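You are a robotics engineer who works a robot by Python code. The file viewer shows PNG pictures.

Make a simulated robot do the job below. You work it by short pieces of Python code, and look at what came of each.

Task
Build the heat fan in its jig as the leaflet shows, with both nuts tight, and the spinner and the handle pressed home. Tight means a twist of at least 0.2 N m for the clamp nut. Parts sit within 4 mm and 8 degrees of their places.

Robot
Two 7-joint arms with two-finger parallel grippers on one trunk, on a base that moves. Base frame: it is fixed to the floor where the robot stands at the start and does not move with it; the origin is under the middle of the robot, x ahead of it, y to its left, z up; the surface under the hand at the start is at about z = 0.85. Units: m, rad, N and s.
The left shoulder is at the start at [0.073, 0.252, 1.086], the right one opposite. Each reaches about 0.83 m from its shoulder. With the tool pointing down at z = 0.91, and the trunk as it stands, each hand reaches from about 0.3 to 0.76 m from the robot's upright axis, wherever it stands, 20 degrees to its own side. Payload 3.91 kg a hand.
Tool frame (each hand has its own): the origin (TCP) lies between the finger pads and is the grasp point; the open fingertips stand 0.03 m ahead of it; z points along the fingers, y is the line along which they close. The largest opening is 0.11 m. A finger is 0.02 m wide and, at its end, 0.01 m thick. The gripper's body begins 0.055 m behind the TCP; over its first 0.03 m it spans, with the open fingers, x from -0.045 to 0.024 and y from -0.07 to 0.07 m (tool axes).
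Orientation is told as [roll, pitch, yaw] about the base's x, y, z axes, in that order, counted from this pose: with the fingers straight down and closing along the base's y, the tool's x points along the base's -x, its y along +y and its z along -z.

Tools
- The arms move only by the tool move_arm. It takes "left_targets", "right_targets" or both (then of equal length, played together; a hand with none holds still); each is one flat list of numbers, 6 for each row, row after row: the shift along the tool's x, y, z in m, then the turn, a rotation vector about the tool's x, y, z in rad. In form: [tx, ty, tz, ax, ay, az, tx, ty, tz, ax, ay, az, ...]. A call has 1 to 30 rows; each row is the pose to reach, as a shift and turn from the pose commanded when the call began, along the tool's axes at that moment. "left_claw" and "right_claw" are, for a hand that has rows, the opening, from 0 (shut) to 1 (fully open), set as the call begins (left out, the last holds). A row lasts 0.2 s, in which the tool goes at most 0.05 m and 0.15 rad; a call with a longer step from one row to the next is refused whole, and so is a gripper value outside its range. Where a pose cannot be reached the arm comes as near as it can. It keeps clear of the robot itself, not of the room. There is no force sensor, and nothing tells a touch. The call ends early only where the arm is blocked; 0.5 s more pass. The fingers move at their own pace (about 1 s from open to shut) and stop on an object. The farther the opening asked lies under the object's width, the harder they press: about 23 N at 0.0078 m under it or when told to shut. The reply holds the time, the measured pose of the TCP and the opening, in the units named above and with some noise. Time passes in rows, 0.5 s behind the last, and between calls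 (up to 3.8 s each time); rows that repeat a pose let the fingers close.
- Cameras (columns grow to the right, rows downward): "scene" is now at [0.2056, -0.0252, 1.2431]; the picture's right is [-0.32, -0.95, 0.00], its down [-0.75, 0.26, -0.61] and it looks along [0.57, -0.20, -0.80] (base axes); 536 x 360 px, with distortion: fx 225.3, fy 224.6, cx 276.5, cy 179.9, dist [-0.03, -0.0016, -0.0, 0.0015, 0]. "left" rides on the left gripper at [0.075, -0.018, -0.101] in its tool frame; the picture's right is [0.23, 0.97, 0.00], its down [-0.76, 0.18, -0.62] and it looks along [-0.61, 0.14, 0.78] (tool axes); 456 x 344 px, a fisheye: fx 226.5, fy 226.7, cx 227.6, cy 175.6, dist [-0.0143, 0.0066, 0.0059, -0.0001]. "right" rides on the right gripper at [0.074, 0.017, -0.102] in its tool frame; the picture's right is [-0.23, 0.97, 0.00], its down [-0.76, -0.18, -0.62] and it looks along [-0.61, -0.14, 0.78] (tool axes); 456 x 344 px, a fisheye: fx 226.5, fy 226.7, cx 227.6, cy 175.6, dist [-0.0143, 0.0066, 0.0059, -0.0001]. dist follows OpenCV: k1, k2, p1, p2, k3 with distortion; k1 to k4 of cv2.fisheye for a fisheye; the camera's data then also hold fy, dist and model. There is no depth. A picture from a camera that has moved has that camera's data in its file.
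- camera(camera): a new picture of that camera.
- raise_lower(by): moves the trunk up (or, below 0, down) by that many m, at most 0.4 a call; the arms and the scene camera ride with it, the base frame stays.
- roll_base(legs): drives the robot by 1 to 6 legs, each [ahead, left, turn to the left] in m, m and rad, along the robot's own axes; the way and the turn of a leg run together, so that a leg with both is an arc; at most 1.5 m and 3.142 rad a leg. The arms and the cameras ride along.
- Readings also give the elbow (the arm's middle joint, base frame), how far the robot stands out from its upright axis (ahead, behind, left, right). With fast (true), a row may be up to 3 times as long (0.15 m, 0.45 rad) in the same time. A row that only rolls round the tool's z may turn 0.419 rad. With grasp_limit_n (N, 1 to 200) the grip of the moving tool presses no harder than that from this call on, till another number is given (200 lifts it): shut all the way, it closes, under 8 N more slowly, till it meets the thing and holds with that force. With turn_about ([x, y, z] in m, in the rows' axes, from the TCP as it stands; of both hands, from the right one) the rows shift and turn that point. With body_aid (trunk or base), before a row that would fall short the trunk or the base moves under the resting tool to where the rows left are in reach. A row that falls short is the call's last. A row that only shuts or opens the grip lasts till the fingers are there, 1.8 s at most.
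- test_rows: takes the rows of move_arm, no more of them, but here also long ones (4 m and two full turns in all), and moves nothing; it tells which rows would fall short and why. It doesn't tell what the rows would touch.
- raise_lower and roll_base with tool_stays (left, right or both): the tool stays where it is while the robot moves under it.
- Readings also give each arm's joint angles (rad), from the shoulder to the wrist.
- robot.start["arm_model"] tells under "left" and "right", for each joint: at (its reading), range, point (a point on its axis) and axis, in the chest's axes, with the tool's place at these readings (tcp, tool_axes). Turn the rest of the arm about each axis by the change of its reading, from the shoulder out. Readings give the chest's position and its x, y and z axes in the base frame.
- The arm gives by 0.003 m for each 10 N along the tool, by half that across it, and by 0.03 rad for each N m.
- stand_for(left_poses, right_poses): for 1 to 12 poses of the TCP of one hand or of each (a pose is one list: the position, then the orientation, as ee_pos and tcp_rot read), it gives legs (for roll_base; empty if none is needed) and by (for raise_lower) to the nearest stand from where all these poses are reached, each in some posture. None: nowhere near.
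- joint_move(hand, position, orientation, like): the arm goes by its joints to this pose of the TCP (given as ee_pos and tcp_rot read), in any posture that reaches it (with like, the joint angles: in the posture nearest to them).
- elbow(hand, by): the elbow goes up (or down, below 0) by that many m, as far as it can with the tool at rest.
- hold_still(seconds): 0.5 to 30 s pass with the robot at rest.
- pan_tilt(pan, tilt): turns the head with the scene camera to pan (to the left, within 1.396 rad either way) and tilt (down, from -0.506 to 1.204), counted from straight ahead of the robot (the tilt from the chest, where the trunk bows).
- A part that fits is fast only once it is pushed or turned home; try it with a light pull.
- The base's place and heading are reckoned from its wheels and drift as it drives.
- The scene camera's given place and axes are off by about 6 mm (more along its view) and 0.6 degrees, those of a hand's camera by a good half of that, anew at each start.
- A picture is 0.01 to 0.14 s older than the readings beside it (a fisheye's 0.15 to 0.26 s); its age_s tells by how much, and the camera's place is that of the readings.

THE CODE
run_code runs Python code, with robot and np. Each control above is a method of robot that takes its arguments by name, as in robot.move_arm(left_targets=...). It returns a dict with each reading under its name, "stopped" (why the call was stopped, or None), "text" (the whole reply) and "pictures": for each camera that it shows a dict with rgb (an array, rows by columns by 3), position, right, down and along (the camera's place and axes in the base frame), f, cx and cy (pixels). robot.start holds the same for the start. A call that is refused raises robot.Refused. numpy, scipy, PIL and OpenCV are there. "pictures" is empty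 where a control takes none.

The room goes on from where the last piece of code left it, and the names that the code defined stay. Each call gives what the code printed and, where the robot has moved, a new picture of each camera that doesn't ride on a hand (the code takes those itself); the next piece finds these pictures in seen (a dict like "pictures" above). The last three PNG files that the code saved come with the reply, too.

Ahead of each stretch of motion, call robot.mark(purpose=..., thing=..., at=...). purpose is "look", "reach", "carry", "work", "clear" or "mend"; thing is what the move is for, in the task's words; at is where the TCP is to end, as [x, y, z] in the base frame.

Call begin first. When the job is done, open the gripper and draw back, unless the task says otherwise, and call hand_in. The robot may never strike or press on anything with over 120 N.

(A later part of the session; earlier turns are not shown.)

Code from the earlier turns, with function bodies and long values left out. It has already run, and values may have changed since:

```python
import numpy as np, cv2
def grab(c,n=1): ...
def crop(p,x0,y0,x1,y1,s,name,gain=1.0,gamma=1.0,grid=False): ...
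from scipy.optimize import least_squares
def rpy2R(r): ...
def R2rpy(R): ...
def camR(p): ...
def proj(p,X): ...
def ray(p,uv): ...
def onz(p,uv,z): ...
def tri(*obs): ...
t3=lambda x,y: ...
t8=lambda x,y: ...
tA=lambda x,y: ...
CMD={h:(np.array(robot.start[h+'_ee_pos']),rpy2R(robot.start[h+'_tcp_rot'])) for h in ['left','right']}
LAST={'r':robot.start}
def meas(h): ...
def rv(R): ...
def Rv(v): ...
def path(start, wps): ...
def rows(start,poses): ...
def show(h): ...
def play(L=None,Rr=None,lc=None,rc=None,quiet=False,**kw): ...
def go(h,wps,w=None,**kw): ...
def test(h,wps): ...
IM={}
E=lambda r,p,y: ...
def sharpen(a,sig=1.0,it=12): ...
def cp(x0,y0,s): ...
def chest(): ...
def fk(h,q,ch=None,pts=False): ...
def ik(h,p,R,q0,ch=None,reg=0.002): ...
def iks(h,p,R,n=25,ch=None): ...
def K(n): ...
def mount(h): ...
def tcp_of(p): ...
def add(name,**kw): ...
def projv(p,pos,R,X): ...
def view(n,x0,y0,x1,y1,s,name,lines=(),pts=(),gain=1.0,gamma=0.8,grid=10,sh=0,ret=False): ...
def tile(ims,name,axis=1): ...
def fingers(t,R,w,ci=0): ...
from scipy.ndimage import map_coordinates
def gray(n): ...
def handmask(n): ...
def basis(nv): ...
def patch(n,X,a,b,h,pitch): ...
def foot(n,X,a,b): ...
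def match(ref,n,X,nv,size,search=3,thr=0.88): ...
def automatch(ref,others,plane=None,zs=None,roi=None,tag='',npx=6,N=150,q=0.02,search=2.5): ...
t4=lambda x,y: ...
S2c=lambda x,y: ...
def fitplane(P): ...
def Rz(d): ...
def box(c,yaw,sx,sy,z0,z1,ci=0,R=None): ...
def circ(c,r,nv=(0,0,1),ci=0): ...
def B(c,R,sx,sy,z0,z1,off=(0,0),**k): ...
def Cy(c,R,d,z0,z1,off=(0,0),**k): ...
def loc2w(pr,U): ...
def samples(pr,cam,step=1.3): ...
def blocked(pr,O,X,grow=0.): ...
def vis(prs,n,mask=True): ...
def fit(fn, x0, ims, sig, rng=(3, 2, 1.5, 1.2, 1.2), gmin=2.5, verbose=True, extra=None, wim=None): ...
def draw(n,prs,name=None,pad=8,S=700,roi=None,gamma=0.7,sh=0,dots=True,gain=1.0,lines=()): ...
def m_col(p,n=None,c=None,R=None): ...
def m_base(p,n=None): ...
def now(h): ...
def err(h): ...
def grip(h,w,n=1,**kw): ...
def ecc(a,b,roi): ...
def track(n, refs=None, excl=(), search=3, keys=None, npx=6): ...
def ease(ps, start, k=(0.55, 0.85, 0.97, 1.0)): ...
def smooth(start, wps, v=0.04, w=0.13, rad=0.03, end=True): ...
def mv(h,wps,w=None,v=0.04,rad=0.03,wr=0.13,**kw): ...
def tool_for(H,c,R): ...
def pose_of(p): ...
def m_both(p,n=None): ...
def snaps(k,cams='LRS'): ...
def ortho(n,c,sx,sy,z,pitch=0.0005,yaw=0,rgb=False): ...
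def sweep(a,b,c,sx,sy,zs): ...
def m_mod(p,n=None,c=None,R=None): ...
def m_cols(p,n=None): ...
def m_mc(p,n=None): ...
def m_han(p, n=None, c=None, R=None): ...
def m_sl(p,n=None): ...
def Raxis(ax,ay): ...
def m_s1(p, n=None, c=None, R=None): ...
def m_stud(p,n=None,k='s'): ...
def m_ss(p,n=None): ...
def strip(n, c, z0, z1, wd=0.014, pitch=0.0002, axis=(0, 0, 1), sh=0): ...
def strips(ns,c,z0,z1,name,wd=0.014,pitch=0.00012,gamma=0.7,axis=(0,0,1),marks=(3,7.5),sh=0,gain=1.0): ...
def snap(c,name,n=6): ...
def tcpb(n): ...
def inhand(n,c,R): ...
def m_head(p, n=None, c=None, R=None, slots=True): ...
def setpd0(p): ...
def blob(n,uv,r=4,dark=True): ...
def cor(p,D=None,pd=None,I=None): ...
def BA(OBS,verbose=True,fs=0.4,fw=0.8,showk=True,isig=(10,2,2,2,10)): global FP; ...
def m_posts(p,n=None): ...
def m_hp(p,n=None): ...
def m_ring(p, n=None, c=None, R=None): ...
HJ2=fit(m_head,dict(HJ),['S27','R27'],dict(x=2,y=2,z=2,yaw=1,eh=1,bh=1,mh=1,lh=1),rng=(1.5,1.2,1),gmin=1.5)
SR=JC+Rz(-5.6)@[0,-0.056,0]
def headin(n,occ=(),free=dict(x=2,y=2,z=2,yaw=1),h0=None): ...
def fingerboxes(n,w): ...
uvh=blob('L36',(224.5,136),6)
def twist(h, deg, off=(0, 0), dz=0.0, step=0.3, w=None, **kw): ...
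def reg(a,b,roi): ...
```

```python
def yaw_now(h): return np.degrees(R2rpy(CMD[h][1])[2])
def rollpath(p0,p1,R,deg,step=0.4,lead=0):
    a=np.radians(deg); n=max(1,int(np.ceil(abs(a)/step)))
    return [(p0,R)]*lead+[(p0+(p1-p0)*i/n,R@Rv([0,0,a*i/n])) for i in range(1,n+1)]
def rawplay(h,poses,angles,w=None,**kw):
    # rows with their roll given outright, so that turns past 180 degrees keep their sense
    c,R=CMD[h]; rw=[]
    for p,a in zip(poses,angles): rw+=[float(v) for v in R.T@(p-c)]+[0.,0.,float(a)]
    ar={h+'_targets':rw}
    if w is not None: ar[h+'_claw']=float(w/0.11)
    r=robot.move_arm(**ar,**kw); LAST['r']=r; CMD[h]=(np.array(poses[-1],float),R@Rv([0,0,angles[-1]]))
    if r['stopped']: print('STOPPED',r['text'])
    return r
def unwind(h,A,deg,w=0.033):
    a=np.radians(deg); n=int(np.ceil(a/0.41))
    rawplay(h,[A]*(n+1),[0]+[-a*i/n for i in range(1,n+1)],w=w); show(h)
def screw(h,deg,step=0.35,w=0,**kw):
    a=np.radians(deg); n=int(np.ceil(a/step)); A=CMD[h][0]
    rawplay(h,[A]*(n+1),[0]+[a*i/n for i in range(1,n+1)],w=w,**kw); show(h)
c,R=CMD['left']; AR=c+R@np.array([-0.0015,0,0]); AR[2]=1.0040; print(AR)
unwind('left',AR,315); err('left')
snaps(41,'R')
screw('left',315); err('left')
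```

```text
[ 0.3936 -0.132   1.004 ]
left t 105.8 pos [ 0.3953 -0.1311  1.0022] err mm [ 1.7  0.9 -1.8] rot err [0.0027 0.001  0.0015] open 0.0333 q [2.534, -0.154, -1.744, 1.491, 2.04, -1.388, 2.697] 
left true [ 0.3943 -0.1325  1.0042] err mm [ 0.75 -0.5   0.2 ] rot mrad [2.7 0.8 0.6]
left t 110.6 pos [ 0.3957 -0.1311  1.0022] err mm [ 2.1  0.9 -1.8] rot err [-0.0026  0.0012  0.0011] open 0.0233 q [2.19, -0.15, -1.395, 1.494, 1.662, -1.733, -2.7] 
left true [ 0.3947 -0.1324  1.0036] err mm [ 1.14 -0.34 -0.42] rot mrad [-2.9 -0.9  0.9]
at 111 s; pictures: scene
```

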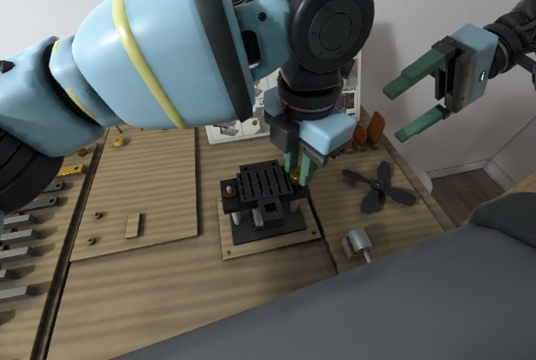

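```python
snaps(42,'LR')
def nutz(n,S_,z0,ref='R35'):
    s=(reg(ref,n,(222,18,272,50))+reg(ref,n,(165,35,225,110)))/2
    g=IM[n]['rgb']; y=(g[...,0]-g[...,2]); u0=proj(K(ref),S_+[0,0,z0])[0]+s
    v=int(round(u0[1]+1.5)); us=np.arange(u0[0]-9,u0[0]+9,0.1); pr=np.mean([map_coordinates(g.mean(2),[np.full(len(us),u0[1]+dv),us],order=3) for dv in (2.5,3.5)],0)
    d=np.gradient(pr); a,b=us[d.argmax()],us[d.argmin()]
    return round(z0*1e3+((a+b)/2-u0[0])/0.677,2),round(b-a,1)
for n in ['R38','R39','R40','R41','R42']: print(n,nutz(n,SR,0.981 if n!='R38' else 0.985))
tile([view(n,228,50,278,92,10,None,ret=True,sh=1,gamma=0.6) for n in ['R40','R41','R42']],'a.png')
```

```text
R38 (np.float64(985.3), np.float64(10.2))
R39 (np.float64(981.66), np.float64(10.3))
R40 (np.float64(981.15), np.float64(10.6))
R41 (np.float64(981.07), np.float64(10.7))
R42 (np.float64(980.34), np.float64(10.3))
at 111 s; pictures: a.png
```

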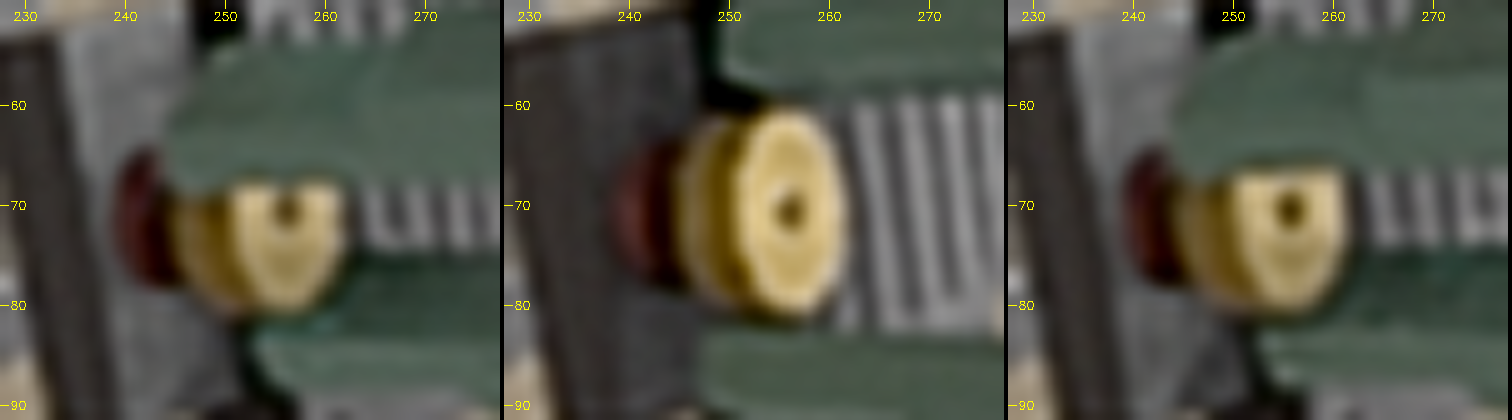

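```python
def lag(h):
    t,R=now(h); c,Rc=CMD[h]; te,Re=meas(h)
    return -(rv(Rc.T@R)[2]+rv(Rc.T@Re)[2])/2*1e3
AR[2]=1.0043
for i in range(3):
    unwind('left',AR,315); screw('left',315); l=lag('left'); snap('right','Rt'); print('stroke',i,'lag mrad',round(l,1),'nut top',nutz('Rt',SR,0.9785))
    if l>6: break
```

```text
left t 115.0 pos [ 0.3953 -0.1312  1.0046] err mm [1.7 0.8 0.3] rot err [ 0.0005 -0.0013  0.0015] open 0.0332 q [2.538, -0.152, -1.74, 1.492, 2.039, -1.388, 2.697] 
left t 119.1 pos [ 0.3938 -0.1311  1.0043] err mm [0.2 0.9 0. ] rot err [ 0.0035 -0.0009 -0.0009] open 0.0234 q [2.197, -0.155, -1.4, 1.489, 1.665, -1.737, -2.702] 
stroke 0 lag mrad -1.7 nut top (np.float64(979.46), np.float64(10.3))
left t 122.8 pos [ 0.3949 -0.1322  1.005 ] err mm [ 1.3 -0.2  0.7] rot err [0.0031 0.0019 0.0015] open 0.0333 q [2.531, -0.152, -1.73, 1.491, 2.032, -1.398, 2.702] 
left t 127.3 pos [ 0.3947 -0.132   1.0046] err mm [1.1 0.  0.3] rot err [-0.0026  0.0012 -0.0019] open 0.0232 q [2.185, -0.15, -1.403, 1.497, 1.662, -1.728, -2.698] 
stroke 1 lag mrad -1.2 nut top (np.float64(978.28), np.float64(10.1))
left t 131.6 pos [ 0.3952 -0.1313  1.005 ] err mm [1.6 0.7 0.7] rot err [-0.0005  0.0036 -0.0025] open 0.0333 q [2.229, -0.145, -1.45, 1.491, 1.712, -1.681, 2.786] 
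left t 135.7 pos [ 0.394  -0.1313  1.0051] err mm [0.4 0.7 0.8] rot err [ 0.0022 -0.0003  0.0011] open 0.0248 q [2.199, -0.15, -1.419, 1.494, 1.676, -1.716, -2.7] 
stroke 2 lag mrad 1.1 nut top (np.float64(977.69), np.float64(10.1))
at 136 s; pictures: scene
```

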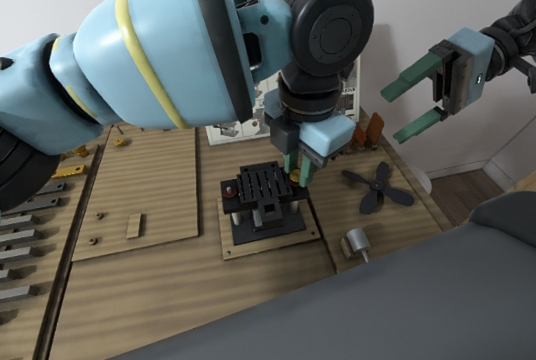

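```python
AR[2]=1.0037
done=False
for i in range(2):
    unwind('left',AR,315)
    for j in range(2):
        if j==0: screw('left',157.5)
        else: twist('left',157.5,step=0.35)
        l=lag('left'); print('  lag',round(l,1))
        if l>6: done=True; break
    snap('right','Rt'); print('stroke',i,'nut top',nutz('Rt',SR,0.977))
    if done: break
```

```text
left t 139.4 pos [ 0.3942 -0.1314  1.004 ] err mm [0.6 0.6 0.3] rot err [0.0022 0.0001 0.0015] open 0.0328 q [2.227, -0.147, -1.447, 1.494, 1.705, -1.684, 2.793] 
left t 141.8 pos [ 0.3937 -0.1317  1.0043] err mm [0.1 0.3 0.6] rot err [-0.0039  0.0032 -0.0006] open 0.0234 q [2.149, -0.157, -1.372, 1.496, 1.625, -1.759, 0.049] 
  lag -1.8
left t 143.8 pos [ 0.394  -0.131   1.0043] err mm [0.4 1.  0.6] rot err [ 0.0007 -0.0019  0.0041] open 0.0245 q [2.183, -0.152, -1.401, 1.497, 1.658, -1.731, -2.693] 
  lag 5.2
stroke 0 nut top (np.float64(977.81), np.float64(10.1))
left t 147.7 pos [ 0.3946 -0.1314  1.0036] err mm [ 1.   0.6 -0.1] rot err [0.0008 0.0018 0.0015] open 0.0326 q [2.473, -0.148, -1.705, 1.492, 1.979, -1.422, 2.719] 
left t 150.3 pos [ 0.3941 -0.1314  1.0043] err mm [0.5 0.6 0.6] rot err [0.     0.001  0.0014] open 0.0243 q [2.295, -0.14, -1.508, 1.494, 1.777, -1.62, 0.033] 
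  lag 1.1
left t 152.4 pos [ 0.3941 -0.1316  1.0038] err mm [0.5 0.4 0.1] rot err [-0.0003  0.0009  0.0071] open 0.0243 q [2.178, -0.152, -1.408, 1.494, 1.658, -1.724, -2.695] 
  lag 7.4
stroke 1 nut top (np.float64(977.15), np.float64(10.2))
at 152 s; pictures: scene
```

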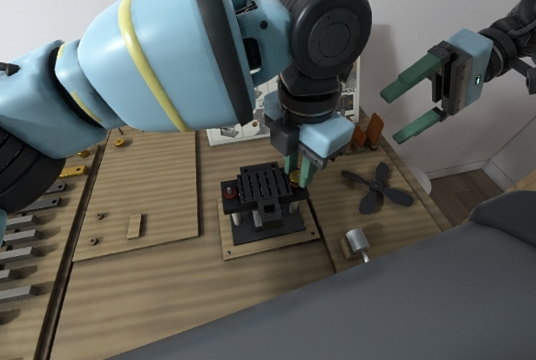

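```python
snap('left','L43',16); snap('right','R43',12)
def enh(n,x0,y0,x1,y1,s=10):
    a=IM[n]['rgb'][y0:y1,x0:x1].mean(2); c=a[a.shape[0]//2-10:a.shape[0]//2+10,a.shape[1]//2-14:a.shape[1]//2+14]; m=np.median(c)
    b=np.clip((a-m)*6+128,0,255); return np.repeat(cv2.resize(b,None,fx=s,fy=s,interpolation=cv2.INTER_CUBIC).clip(0,255).astype(np.uint8)[...,None],3,2)
tile([tile([view(n,198,108,252,162,9,None,ret=True) for n in ['L40','L42','L43']],None),tile([enh(n,198,108,252,162,9) for n in ['L40','L42','L43']],None)],'a.png',0)
strips(['R35','R41','R42','R43'],SR,0.945,1.0,'b.png',wd=0.016,pitch=0.0001,marks=(3,13),sh=1.0,gamma=0.6)
print(LAST['r']['text'])
```

```text
R35 picture right = [ 0.97 -0.26  0.  ]
R41 picture right = [ 0.97 -0.26  0.  ]
R42 picture right = [ 0.97 -0.26  0.  ]
R43 picture right = [ 0.97 -0.26  0.  ]
time_s: 152.4
left_ee_pos: [0.3941, -0.1316, 1.0038]
left_tcp_rot: [0.001, 0.0, 1.927]
left_opening: 0.0243
left_joint angles: [2.178, -0.152, -1.408, 1.494, 1.658, -1.724, -2.695]
left_elbow: [0.3947, 0.1707, 1.1418]
right_ee_pos: [0.4, -0.3113, 1.0591]
right_tcp_rot: [0.957, 0.001, 0.0]
right_opening: 0.1096
right_joint angles: [1.778, 1.499, -1.063, 1.991, -0.658, 1.302, -2.683]
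right_elbow: [0.1228, -0.5834, 1.1065]
left joints allow a turn about the tool's z of: [0.175, -5.76]
trunk travel left (down, up): [-0.37, 0.144]
robot x, y, heading: [-0.002, 0.0023, 0.002]
stands out: [0.463, 0.3, 0.315, 0.648]
chest position: [0.0521, 0.0, 1.1181]
chest axes: [[0.8731, -0.0001, -0.4875], [0.0001, 1.0, 0.0], [0.4875, 0.0, 0.8731]]
head pan, tilt: [-0.328, 0.92]
at 152 s; pictures: a.png, b.png
```

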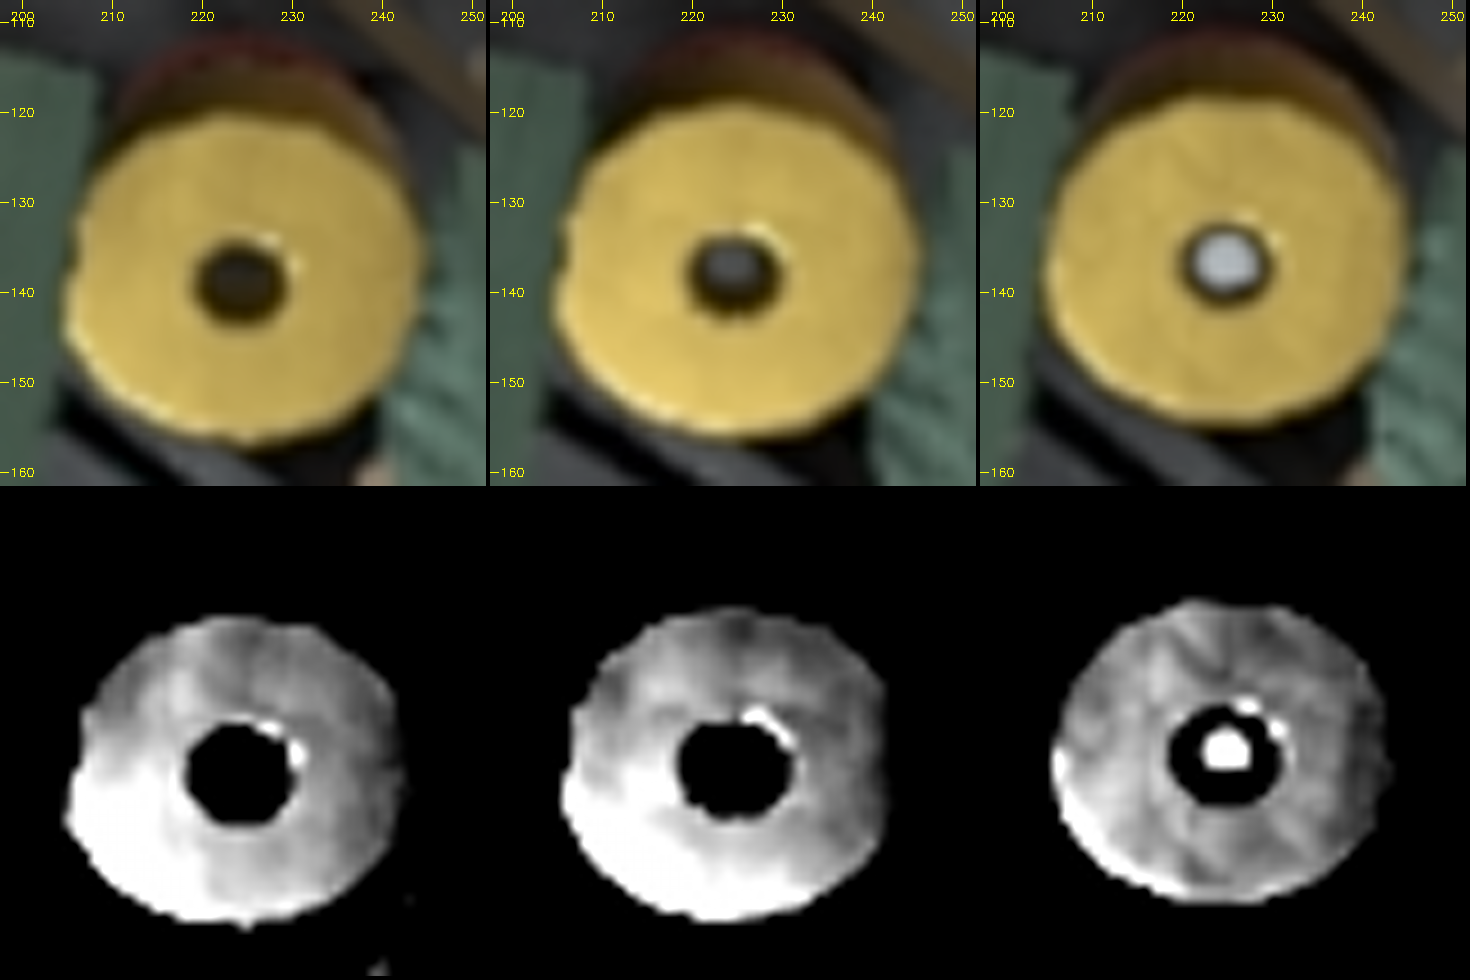

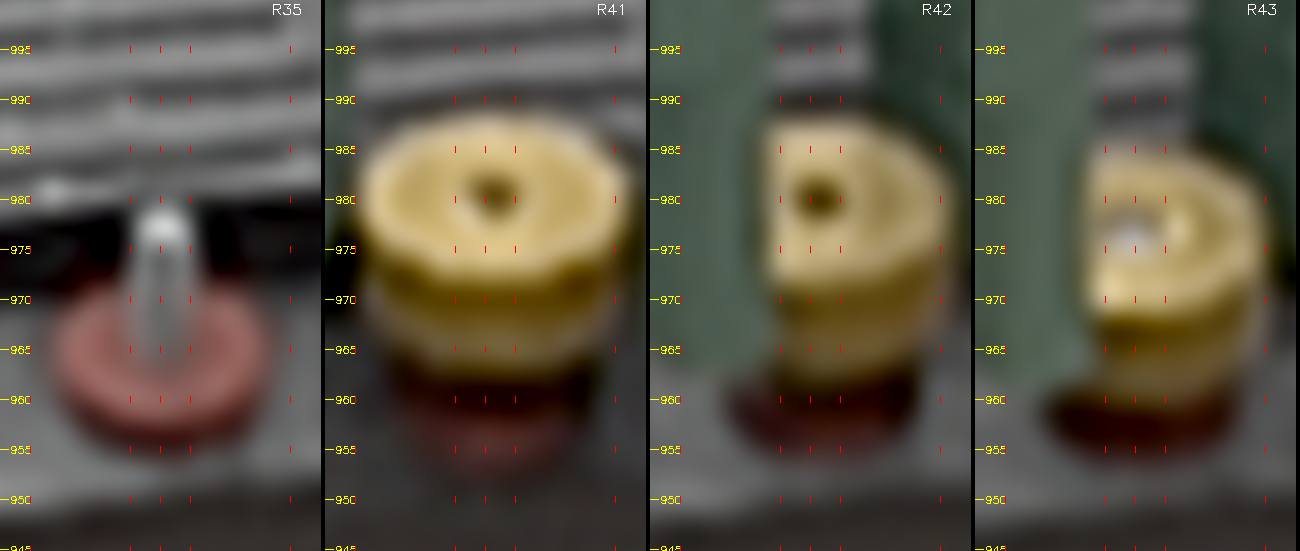

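```python
grip('left',0.033,n=2); print(lag('left'))
```

```text
left t 153.1 pos [ 0.3943 -0.1315  1.0038] err mm [0.7 0.5 0.1] rot err [0.     0.     0.0031] open 0.0334 q [2.178, -0.152, -1.408, 1.494, 1.656, -1.724, -2.7] 
2.124600451642356
at 153 s; pictures: scene
```

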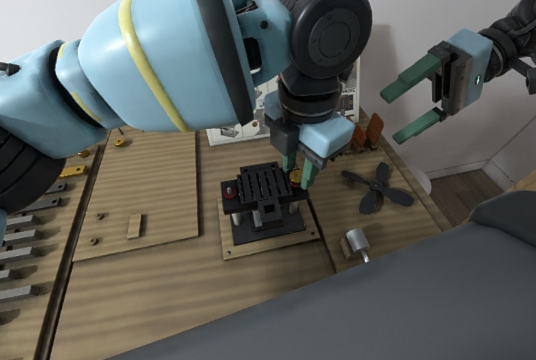

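```python
snap('left','L44',12)
def relpose(a,b,zguess=0.862,excl=None):
    # small motion of the hand between two of its pictures, from the flow of the room
    ga,gb=[np.clip(IM[n]['rgb'].mean(2),0,255).astype(np.uint8) for n in (a,b)]
    m=cv2.erode(handmask(a)&handmask(b),np.ones((19,19))).copy(); cv2.circle(m,(224,135),42,0,-1)
    p0=cv2.goodFeaturesToTrack(ga,300,0.01,6,mask=m,blockSize=5); p1,st,_=cv2.calcOpticalFlowPyrLK(ga,gb,p0,None,winSize=(13,13),maxLevel=2,criteria=(3,50,1e-3))
    p0,p1=p0[st[:,0]==1,0],p1[st[:,0]==1,0]; ca=K(a); t,R=tcpb(a); X=[]
    prs=m_head(HJ2)
    for u in p0:
        d=ray(ca,u); P=ca['position']+d*min(0.8,(zguess-ca['position'][2])/min(d[2],-0.05))
        if any(blocked(q_,ca['position'],P[None])[0] for q_ in prs[:4]): P=onz(ca,u,0.968)
        X.append(P)
    X=np.array(X); X=X
    def f(x): return (proj(ca,(X-t-x[:3]*1e-3)@Rv(x[3:]*1e-3)+t)-p1).ravel()
    s=least_squares(f,np.zeros(6),loss='cauchy',f_scale=0.15)
    print('n',len(X),'shift mm',np.round(s.x[:3],2),'turn mrad',np.round(s.x[3:],2),'res',np.round(np.median(np.abs(s.fun)),3)); return s.x
relpose('L43','L44')
tile([enh(n,198,108,252,162,9) for n in ['L43','L44']],'a.png')
```

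```text
n 120 shift mm [-0.03  0.31 -0.34] turn mrad [ -4.11  -4.16 -84.68] res 0.579
at 153 s; pictures: a.png
```

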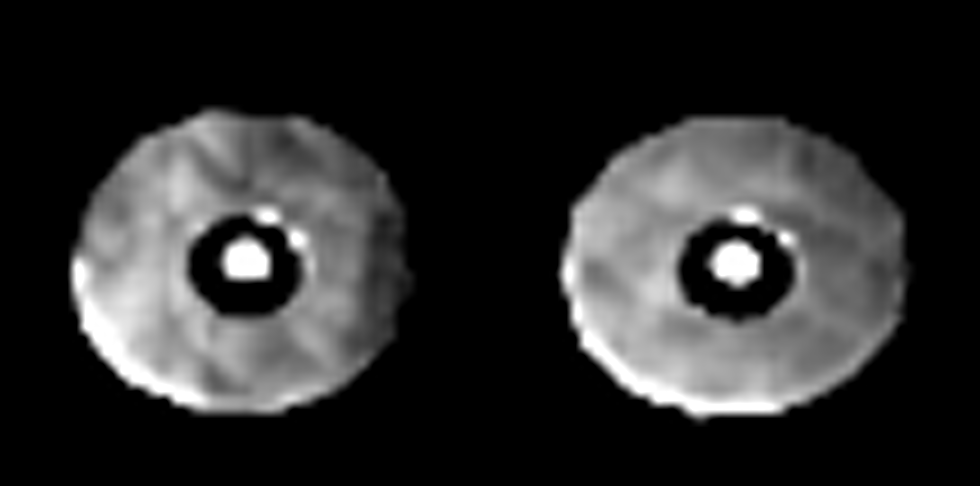

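```python
def slowturn(h,deg,w=0,**kw):
    a=np.radians(deg); n=int(np.ceil(a/0.2)); A=CMD[h][0]
    ang=([0,0] if w is not None else [])+[(a-0.06)*i/n for i in range(1,n+1)]+[a-0.02,a,a]
    rawplay(h,[A]*len(ang),ang,w=w,**kw); show(h)
AR[2]=1.0033
unwind('left',AR,190); print(lag('left'))
slowturn('left',35); print(lag('left')); snap('left','L45',12)
slowturn('left',35,w=None); print(lag('left')); snap('left','L46',12); snap('right','Rt'); print(nutz('Rt',SR,0.977))
grip('left',0.033,n=2); print(lag('left')); snap('left','L47',12)
relpose('L46','L47')
tile([enh(n,198,108,252,162,9) for n in ['L45','L46','L47']],'a.png')
```

```text
left t 155.6 pos [ 0.3943 -0.1316  1.0035] err mm [0.7 0.4 0.2] rot err [ 0.0011 -0.004  -0.0008] open 0.0334 q [2.197, -0.152, -1.419, 1.496, 1.67, -1.714, 0.614] 
-1.0405094123681011
left t 157.7 pos [ 0.3937 -0.1314  1.0037] err mm [0.1 0.6 0.4] rot err [-0.0051 -0.0006  0.0081] open 0.0242 q [2.168, -0.152, -1.389, 1.499, 1.644, -1.74, 0.014] 
6.6470583603622115
left t 159.3 pos [ 0.3936 -0.1309  1.0037] err mm [0.  1.1 0.4] rot err [-0.0033  0.0054  0.0019] open 0.0249 q [2.161, -0.154, -1.381, 1.496, 1.639, -1.751, -0.604] 
1.5830898084257492
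(np.float64(977.52), np.float64(10.9))
left t 160.0 pos [ 0.3945 -0.1326  1.0033] err mm [ 0.9 -0.6  0. ] rot err [-0.004   0.0046  0.0009] open 0.0329 q [2.161, -0.155, -1.381, 1.494, 1.639, -1.751, -0.606] 
0.12699055832707876
n 186 shift mm [ 1.68 -0.43  0.45] turn mrad [  1.12   3.57 -14.7 ] res 0.185
at 160 s; pictures: scene, a.png
```

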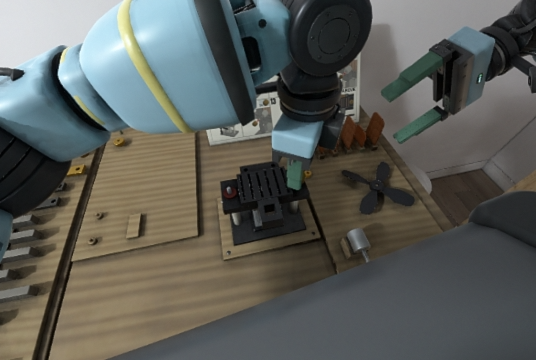

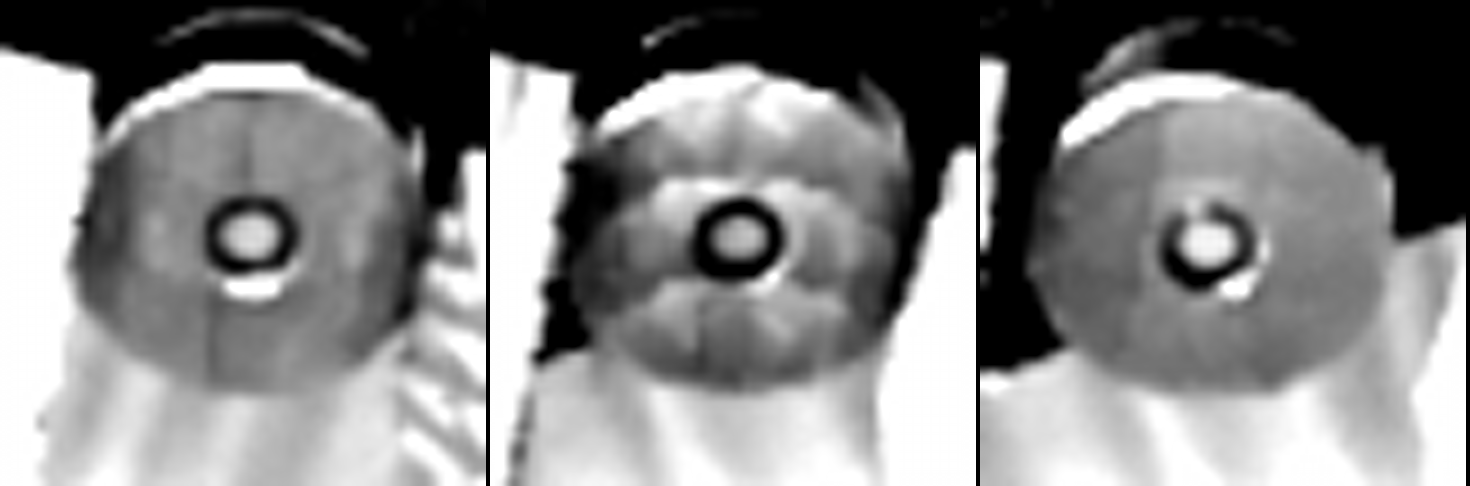

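```python
c0,Rc=CMD['left']; print(yaw_now('left'))
for ya in (-20,0,20):
    for pi in (0,-8):
        print(ya,pi); test('left',[(c0+[0,0,0.04],Rc),([0.56,0.05,1.0],E(0,0,-70)),([0.7213,0.2183,0.93],E(0,pi,ya)),([0.7213,0.2183,0.897],E(0,pi,ya))])
```

```text
-129.99999999999994
-20 0
left hand would fall short: row 3, 4 (row 3: the arm is stretched; short by 0.016 m and 0.052 rad; the last pose is in reach with the trunk moved by -0.1 m; with body_aid the robot looks for a place from which the rows are in reach)
-20 -8
every row is in reach
0 0
left hand would fall short: row 3, 4 (row 3: the arm is stretched; short by 0.015 m and 0.07 rad; the last pose is in reach with the trunk moved by -0.1 m; with body_aid the robot looks for a place from which the rows are in reach)
0 -8
every row is in reach
20 0
left hand would fall short: row 3, 4 (row 3: the arm is stretched; short by 0.016 m and 0.087 rad; the last pose is in reach with the trunk moved by -0.1 m; with body_aid the robot looks for a place from which the rows are in reach)
20 -8
every row is in reach
at 160 s; pictures: scene
```

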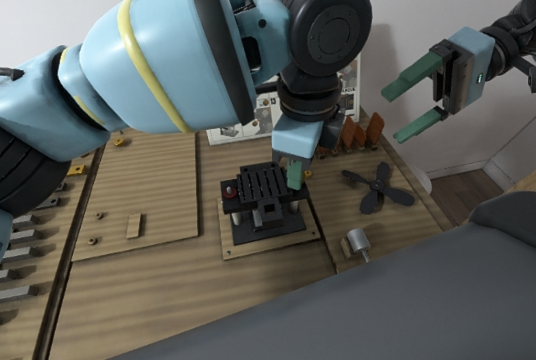

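```python
c0,Rc=CMD['left']; Rn2=E(0,-10,0)
top=np.array([0.7212,0.2183,0.8734]); tg=top-0.0245*Rn2[:,2]-[0.0011,0.0004,0.0003]; pre=tg-0.016*Rn2[:,2]
robot.mark(purpose='reach',thing='nut',at=[float(v) for v in tg])
mv('left',[(c0+[0,0,0.035],Rc,0.025),([0.52,0.0,1.03],E(0,-3,-70)),(pre+[-0.02,-0.015,0.04],Rn2),(pre,Rn2,0.015)],w=0.036,rad=0.02)
```

```text
left t 165.3 pos [0.7143 0.2181 0.9137] err mm [1.2 0.2 0.7] rot err [-0.0059  0.0015  0.003 ] open 0.0356 q [2.042, 0.332, -1.487, 0.806, 1.419, -1.44, 0.482]
at 165 s; pictures: scene
```

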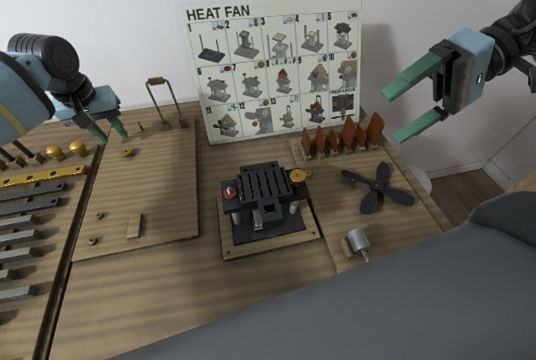

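```python
snaps(48); err('left'); t,R=tcpb('L48')
uv=blob('L48',proj(K('L48'),top)[0],6); cn=onz(K('L48'),uv,0.8734); print(cn,R.T@(cn-t))
tile([view('L48',175,85,275,165,8,None,ret=True,lines=circ(cn,0.013)),view('R48',225,50,275,95,12,None,ret=True,sh=1)],'a.png')
```

```text
left true [0.7144 0.2181 0.9126] err mm [ 1.31  0.24 -0.41] rot mrad [-5.   0.1  2.9]
[0.7264 0.2116 0.8734] [-0.005  -0.0063  0.0413]
at 165 s; pictures: a.png
```

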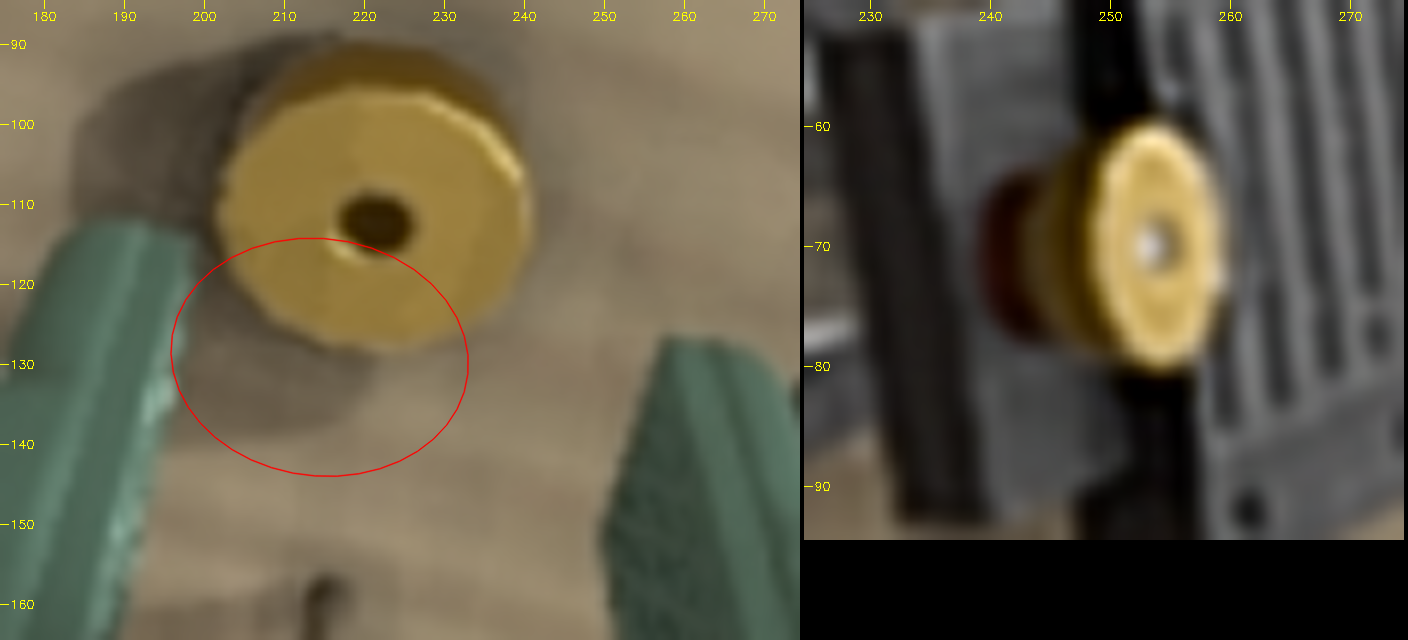

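```python
uv=blob('L48',(221.5,112.5),6); cn=onz(K('L48'),uv,0.8734); print(uv,cn,R.T@(cn-t))
print('peg',onz(K('L48'),(215.5,159),0.861))
for n in ['S12','S17','S22','S27','S31','S35','S37']:
    u=blob(n,proj(K(n),top)[0],2.2); print(n,onz(K(n),u,0.8734))
view('L48',60,0,400,230,4,'a.png',pts=[[0.7664,0.2195,0.861],[0.7607,0.1642,0.861],top])
tile([view(n,100,122,140,155,9,None,ret=True,pts=[top]) for n in ['S17','S22','S27','S35']],'b.png')
```

```text
[221.638  112.5415] [0.7112 0.2136 0.8734] [ 0.01   -0.0043  0.0386]
peg [0.7661 0.219  0.861 ]
S12 [0.7192 0.2182 0.8734]
S17 [0.7202 0.2176 0.8734]
S22 [0.7194 0.2176 0.8734]
S27 [0.7189 0.218  0.8734]
S31 [0.7197 0.218  0.8734]
S35 [0.7459 0.2321 0.8734]
S37 [0.7194 0.2183 0.8734]
at 165 s; pictures: a.png, b.png
```

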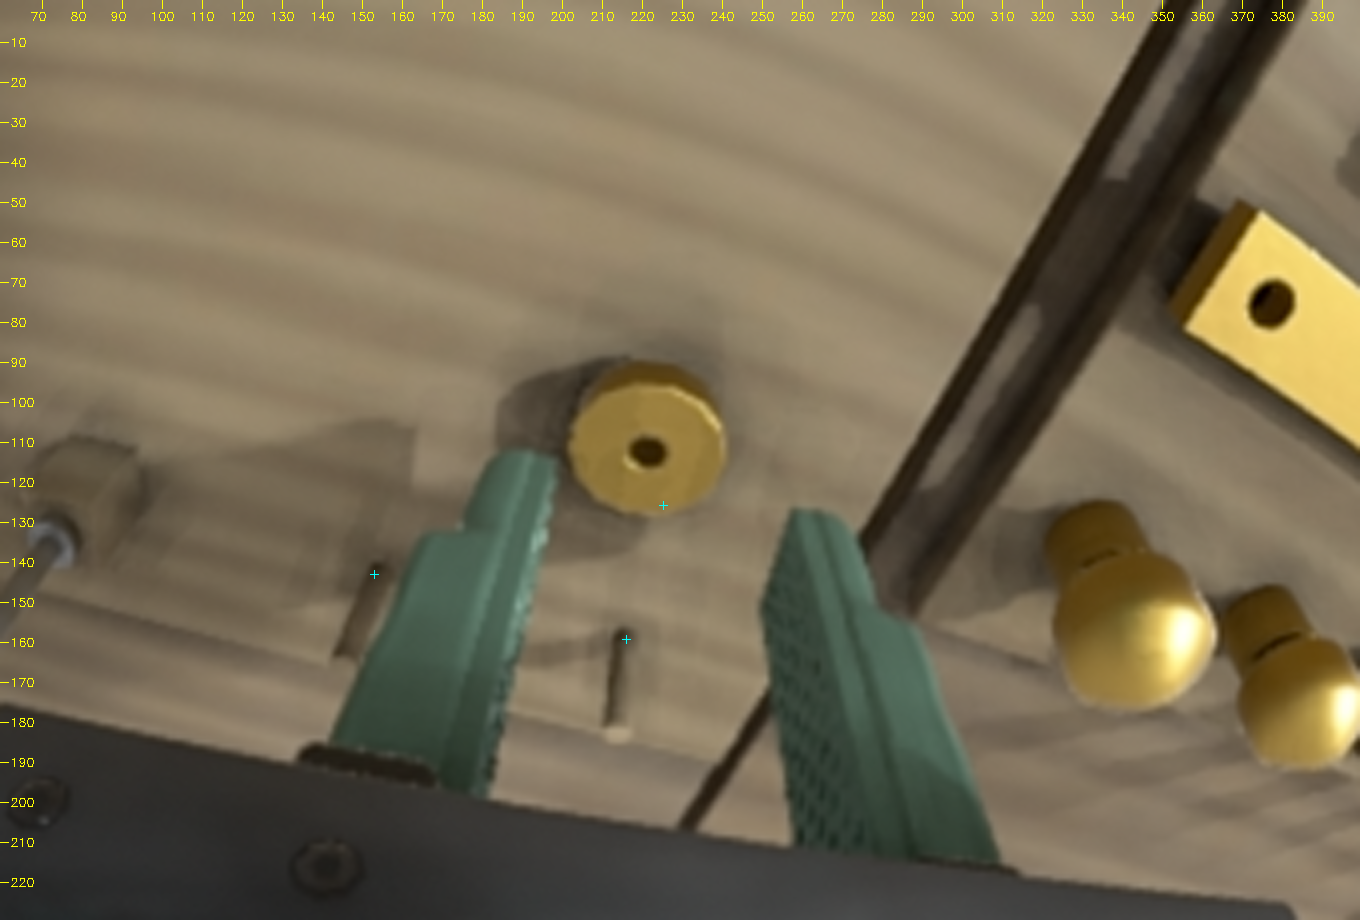

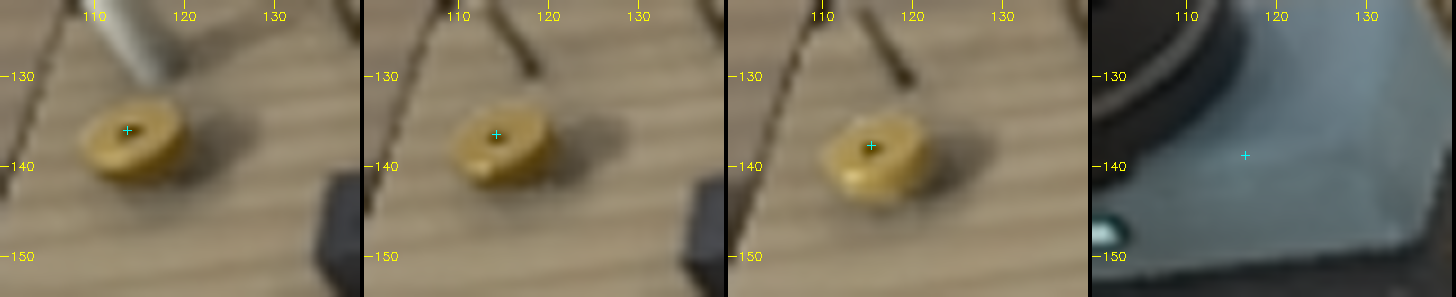

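```python
snaps(49)
print(np.abs(IM['L49']['rgb']-IM['L48']['rgb']).mean())
tile([view(n,70,90,190,200,7,None,ret=True,pts=[top]) for n in ['S37','S49']],'a.png')
view('L49',60,0,400,230,4,'b.png',pts=[[0.7664,0.2195,0.861],[0.7607,0.1642,0.861],top])
print(onz(K('S49'),blob('S49',(127,151),2.2),0.8734))
print(LAST['r']['text'])
```

```text
1.2727633
[0.6742 0.1968 0.8734]
time_s: 165.3
left_ee_pos: [0.7143, 0.2181, 0.9137]
left_tcp_rot: [-0.006, -0.173, 0.004]
left_opening: 0.0356
left_joint angles: [2.042, 0.332, -1.487, 0.806, 1.419, -1.44, 0.482]
left_elbow: [0.3949, 0.3323, 1.0947]
right_ee_pos: [0.4002, -0.3112, 1.059]
right_tcp_rot: [0.957, 0.001, 0.0]
right_opening: 0.1096
right_joint angles: [1.772, 1.499, -1.045, 1.99, -0.658, 1.306, -2.677]
right_elbow: [0.1207, -0.5824, 1.1074]
left joints allow a turn about the tool's z of: [3.491, -2.443]
trunk travel left (down, up): [-0.37, 0.144]
robot x, y, heading: [-0.002, 0.0023, 0.002]
stands out: [0.748, 0.301, 0.4, 0.648]
chest position: [0.0519, -0.0009, 1.1151]
chest axes: [[0.8717, 0.0, -0.4901], [0.0, 1.0, 0.0], [0.4901, 0.0, 0.8717]]
head pan, tilt: [-0.328, 0.92]
at 165 s; pictures: a.png, b.png
```

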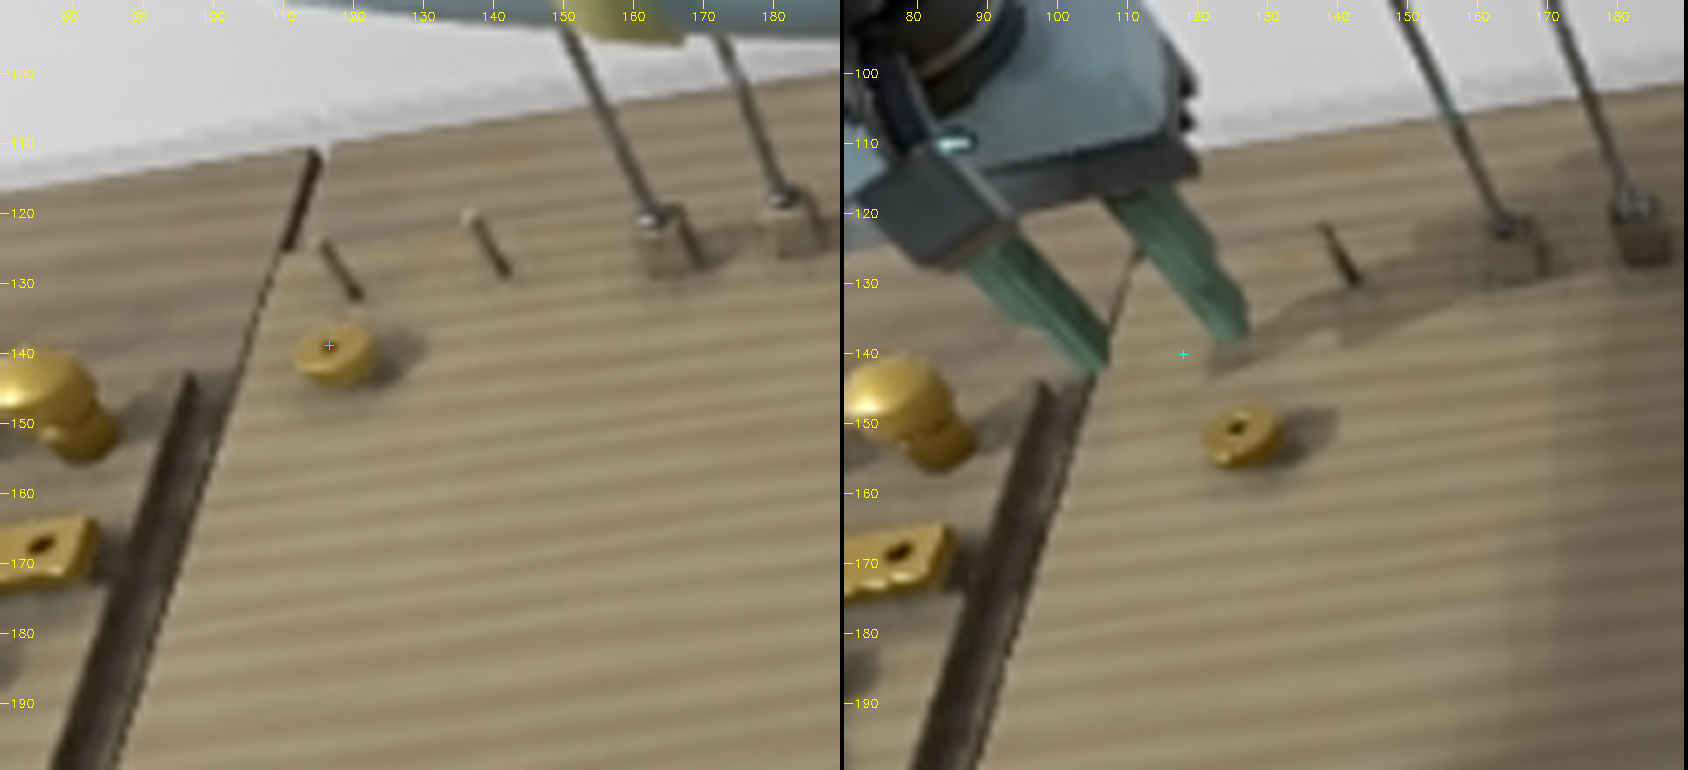

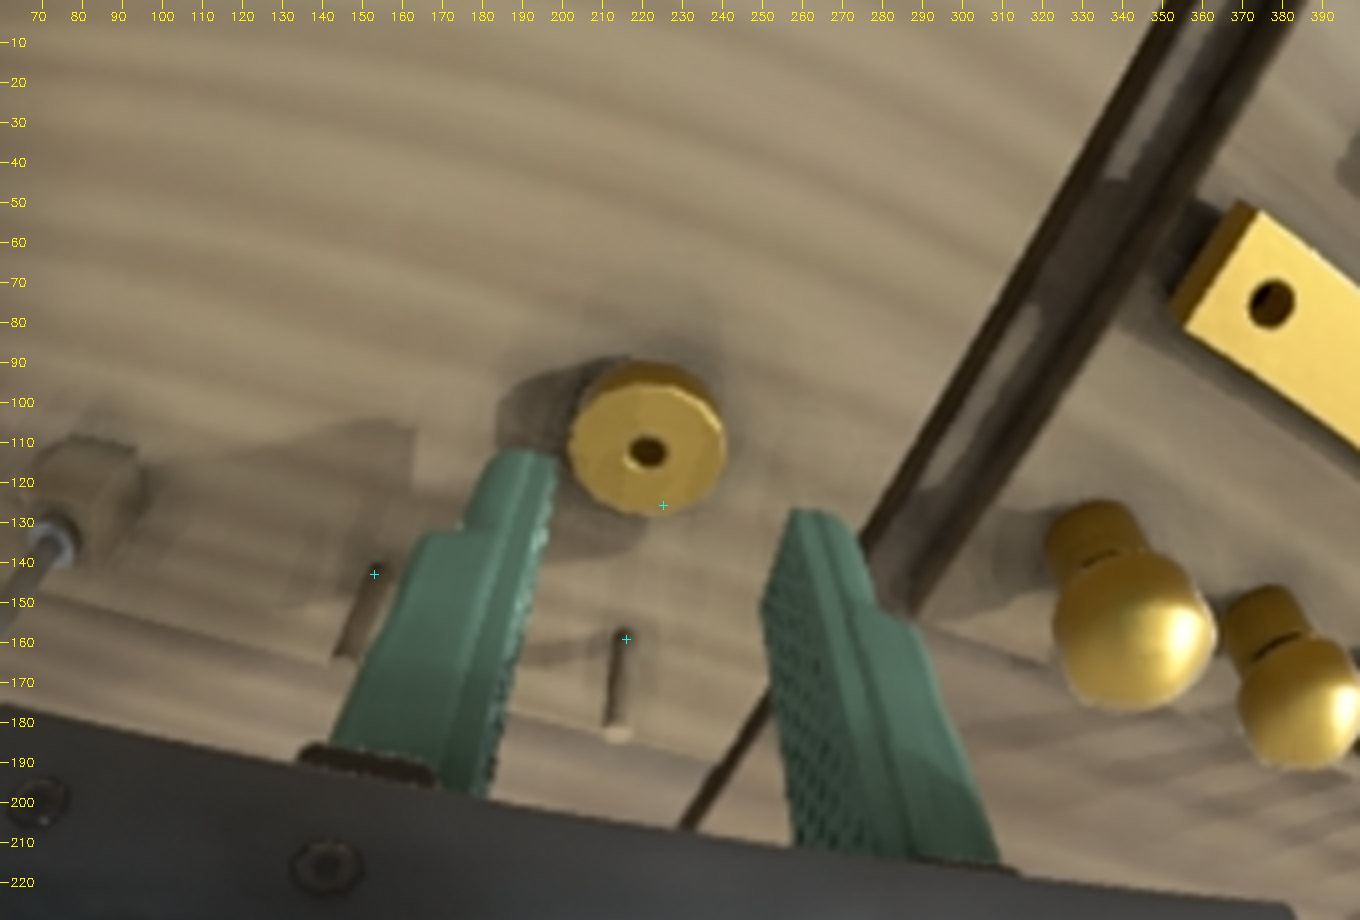

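```python
robot.mark(purpose='look',thing='nut',at=[float(v) for v in CMD['left'][0]])
LAST['r']=robot.hold_still(seconds=0.5)
snaps(50)
tile([view('S50',70,90,190,200,6,None,ret=True,pts=[top]),view('L50',100,0,340,200,4,None,ret=True,pts=[top])],'a.png')
```

```text
at 166 s; pictures: scene, a.png
```

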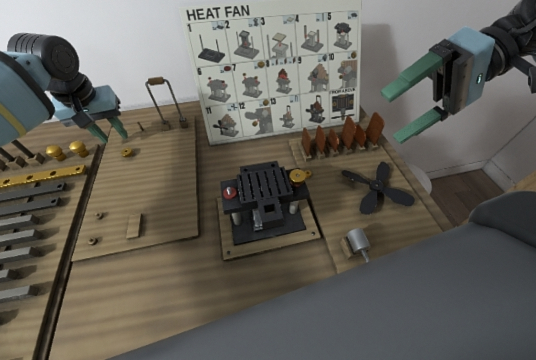

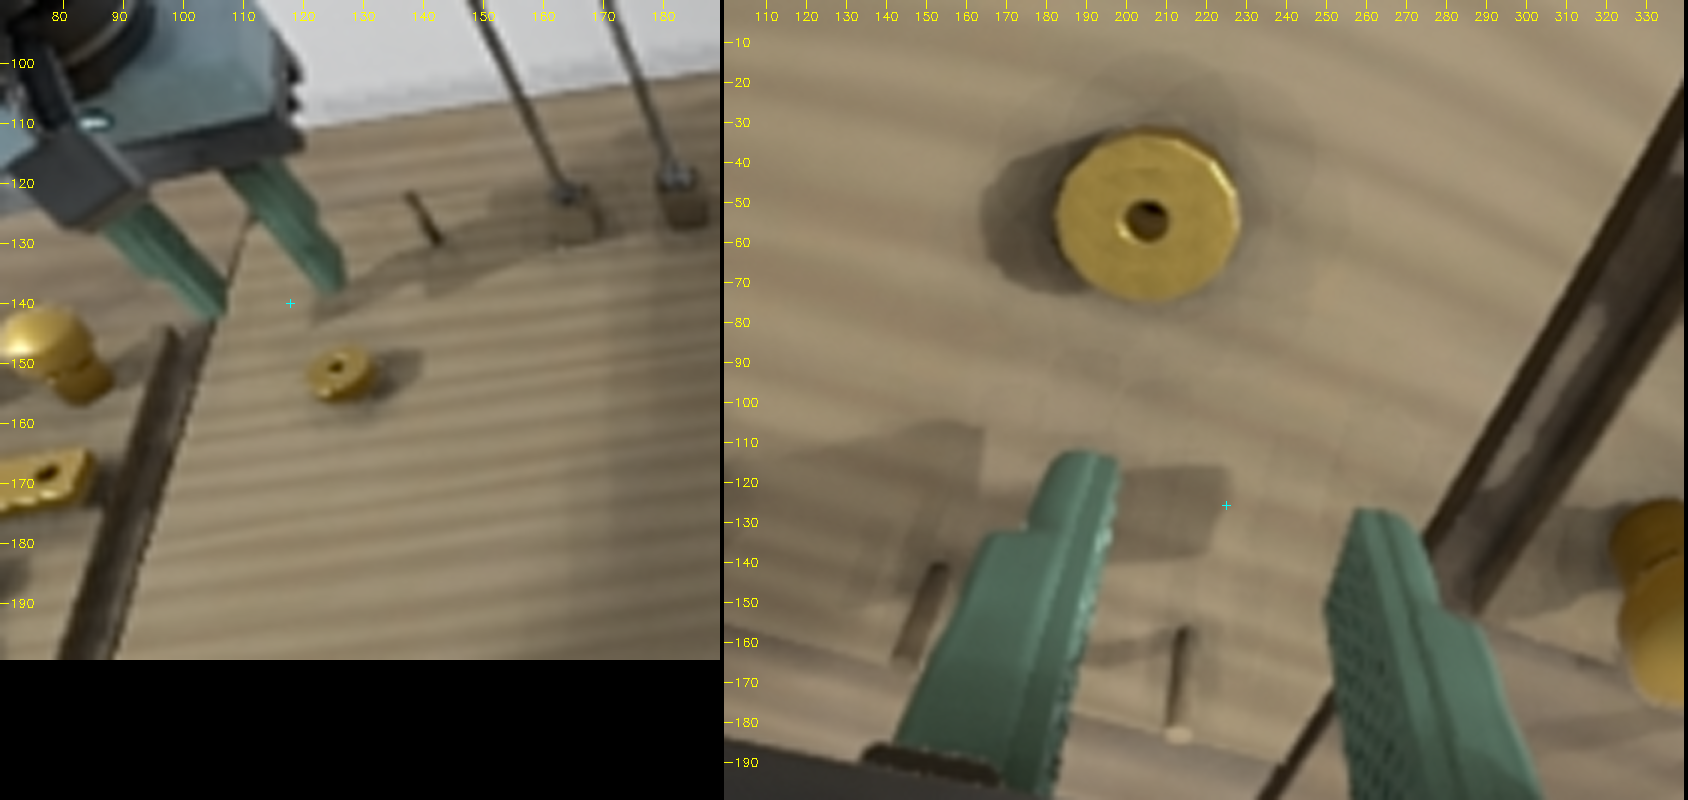

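```python
uv=blob('L50',(205,54.5),7); print(tri((K('L50'),uv),(K('S50'),blob('S50',(125.5,150.7),2.2))))
top=onz(K('L50'),uv,0.8734); print(top)
Rn2=E(0,0,0); tg=top+[0,0,0.0243]-[0.0012,0.0002,0.0002]; pre=tg+[0,0,0.016]
test('left',[(pre,Rn2),(tg,Rn2)])
robot.mark(purpose='mend',thing='nut',at=[float(v) for v in tg])
mv('left',[(pre+[0.004,0.002,0.002],Rn2,0.025),(pre,Rn2,0.01)])
```

```text
(array([0.6736, 0.1966, 0.8739]), [0.3, 0.1])
[0.6739 0.1965 0.8734]
every row is in reach
left t 167.2 pos [0.6748 0.1973 0.9145] err mm [2.1 1.  1. ] rot err [ 0.004 -0.001  0.002] open 0.0356 q [2.049, 0.323, -1.508, 0.866, 1.51, -1.592, 0.541]
at 167 s; pictures: scene
```

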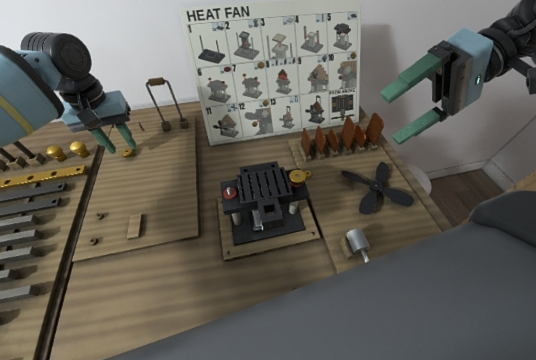

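```python
snaps(51,'LS'); t,R=tcpb('L51')
uv=blob('L51',proj(K('L51'),top)[0],6); cn=onz(K('L51'),uv,0.8734); print(cn,R.T@(cn-t))
tile([view('L51',175,85,275,165,7,None,ret=True,lines=circ(cn,0.013)),view('S51',100,120,160,175,9,None,ret=True,pts=[cn])],'a.png')
```

```text
[0.673  0.1964 0.8734] [ 0.0004 -0.0012  0.0403]
at 167 s; pictures: a.png
```

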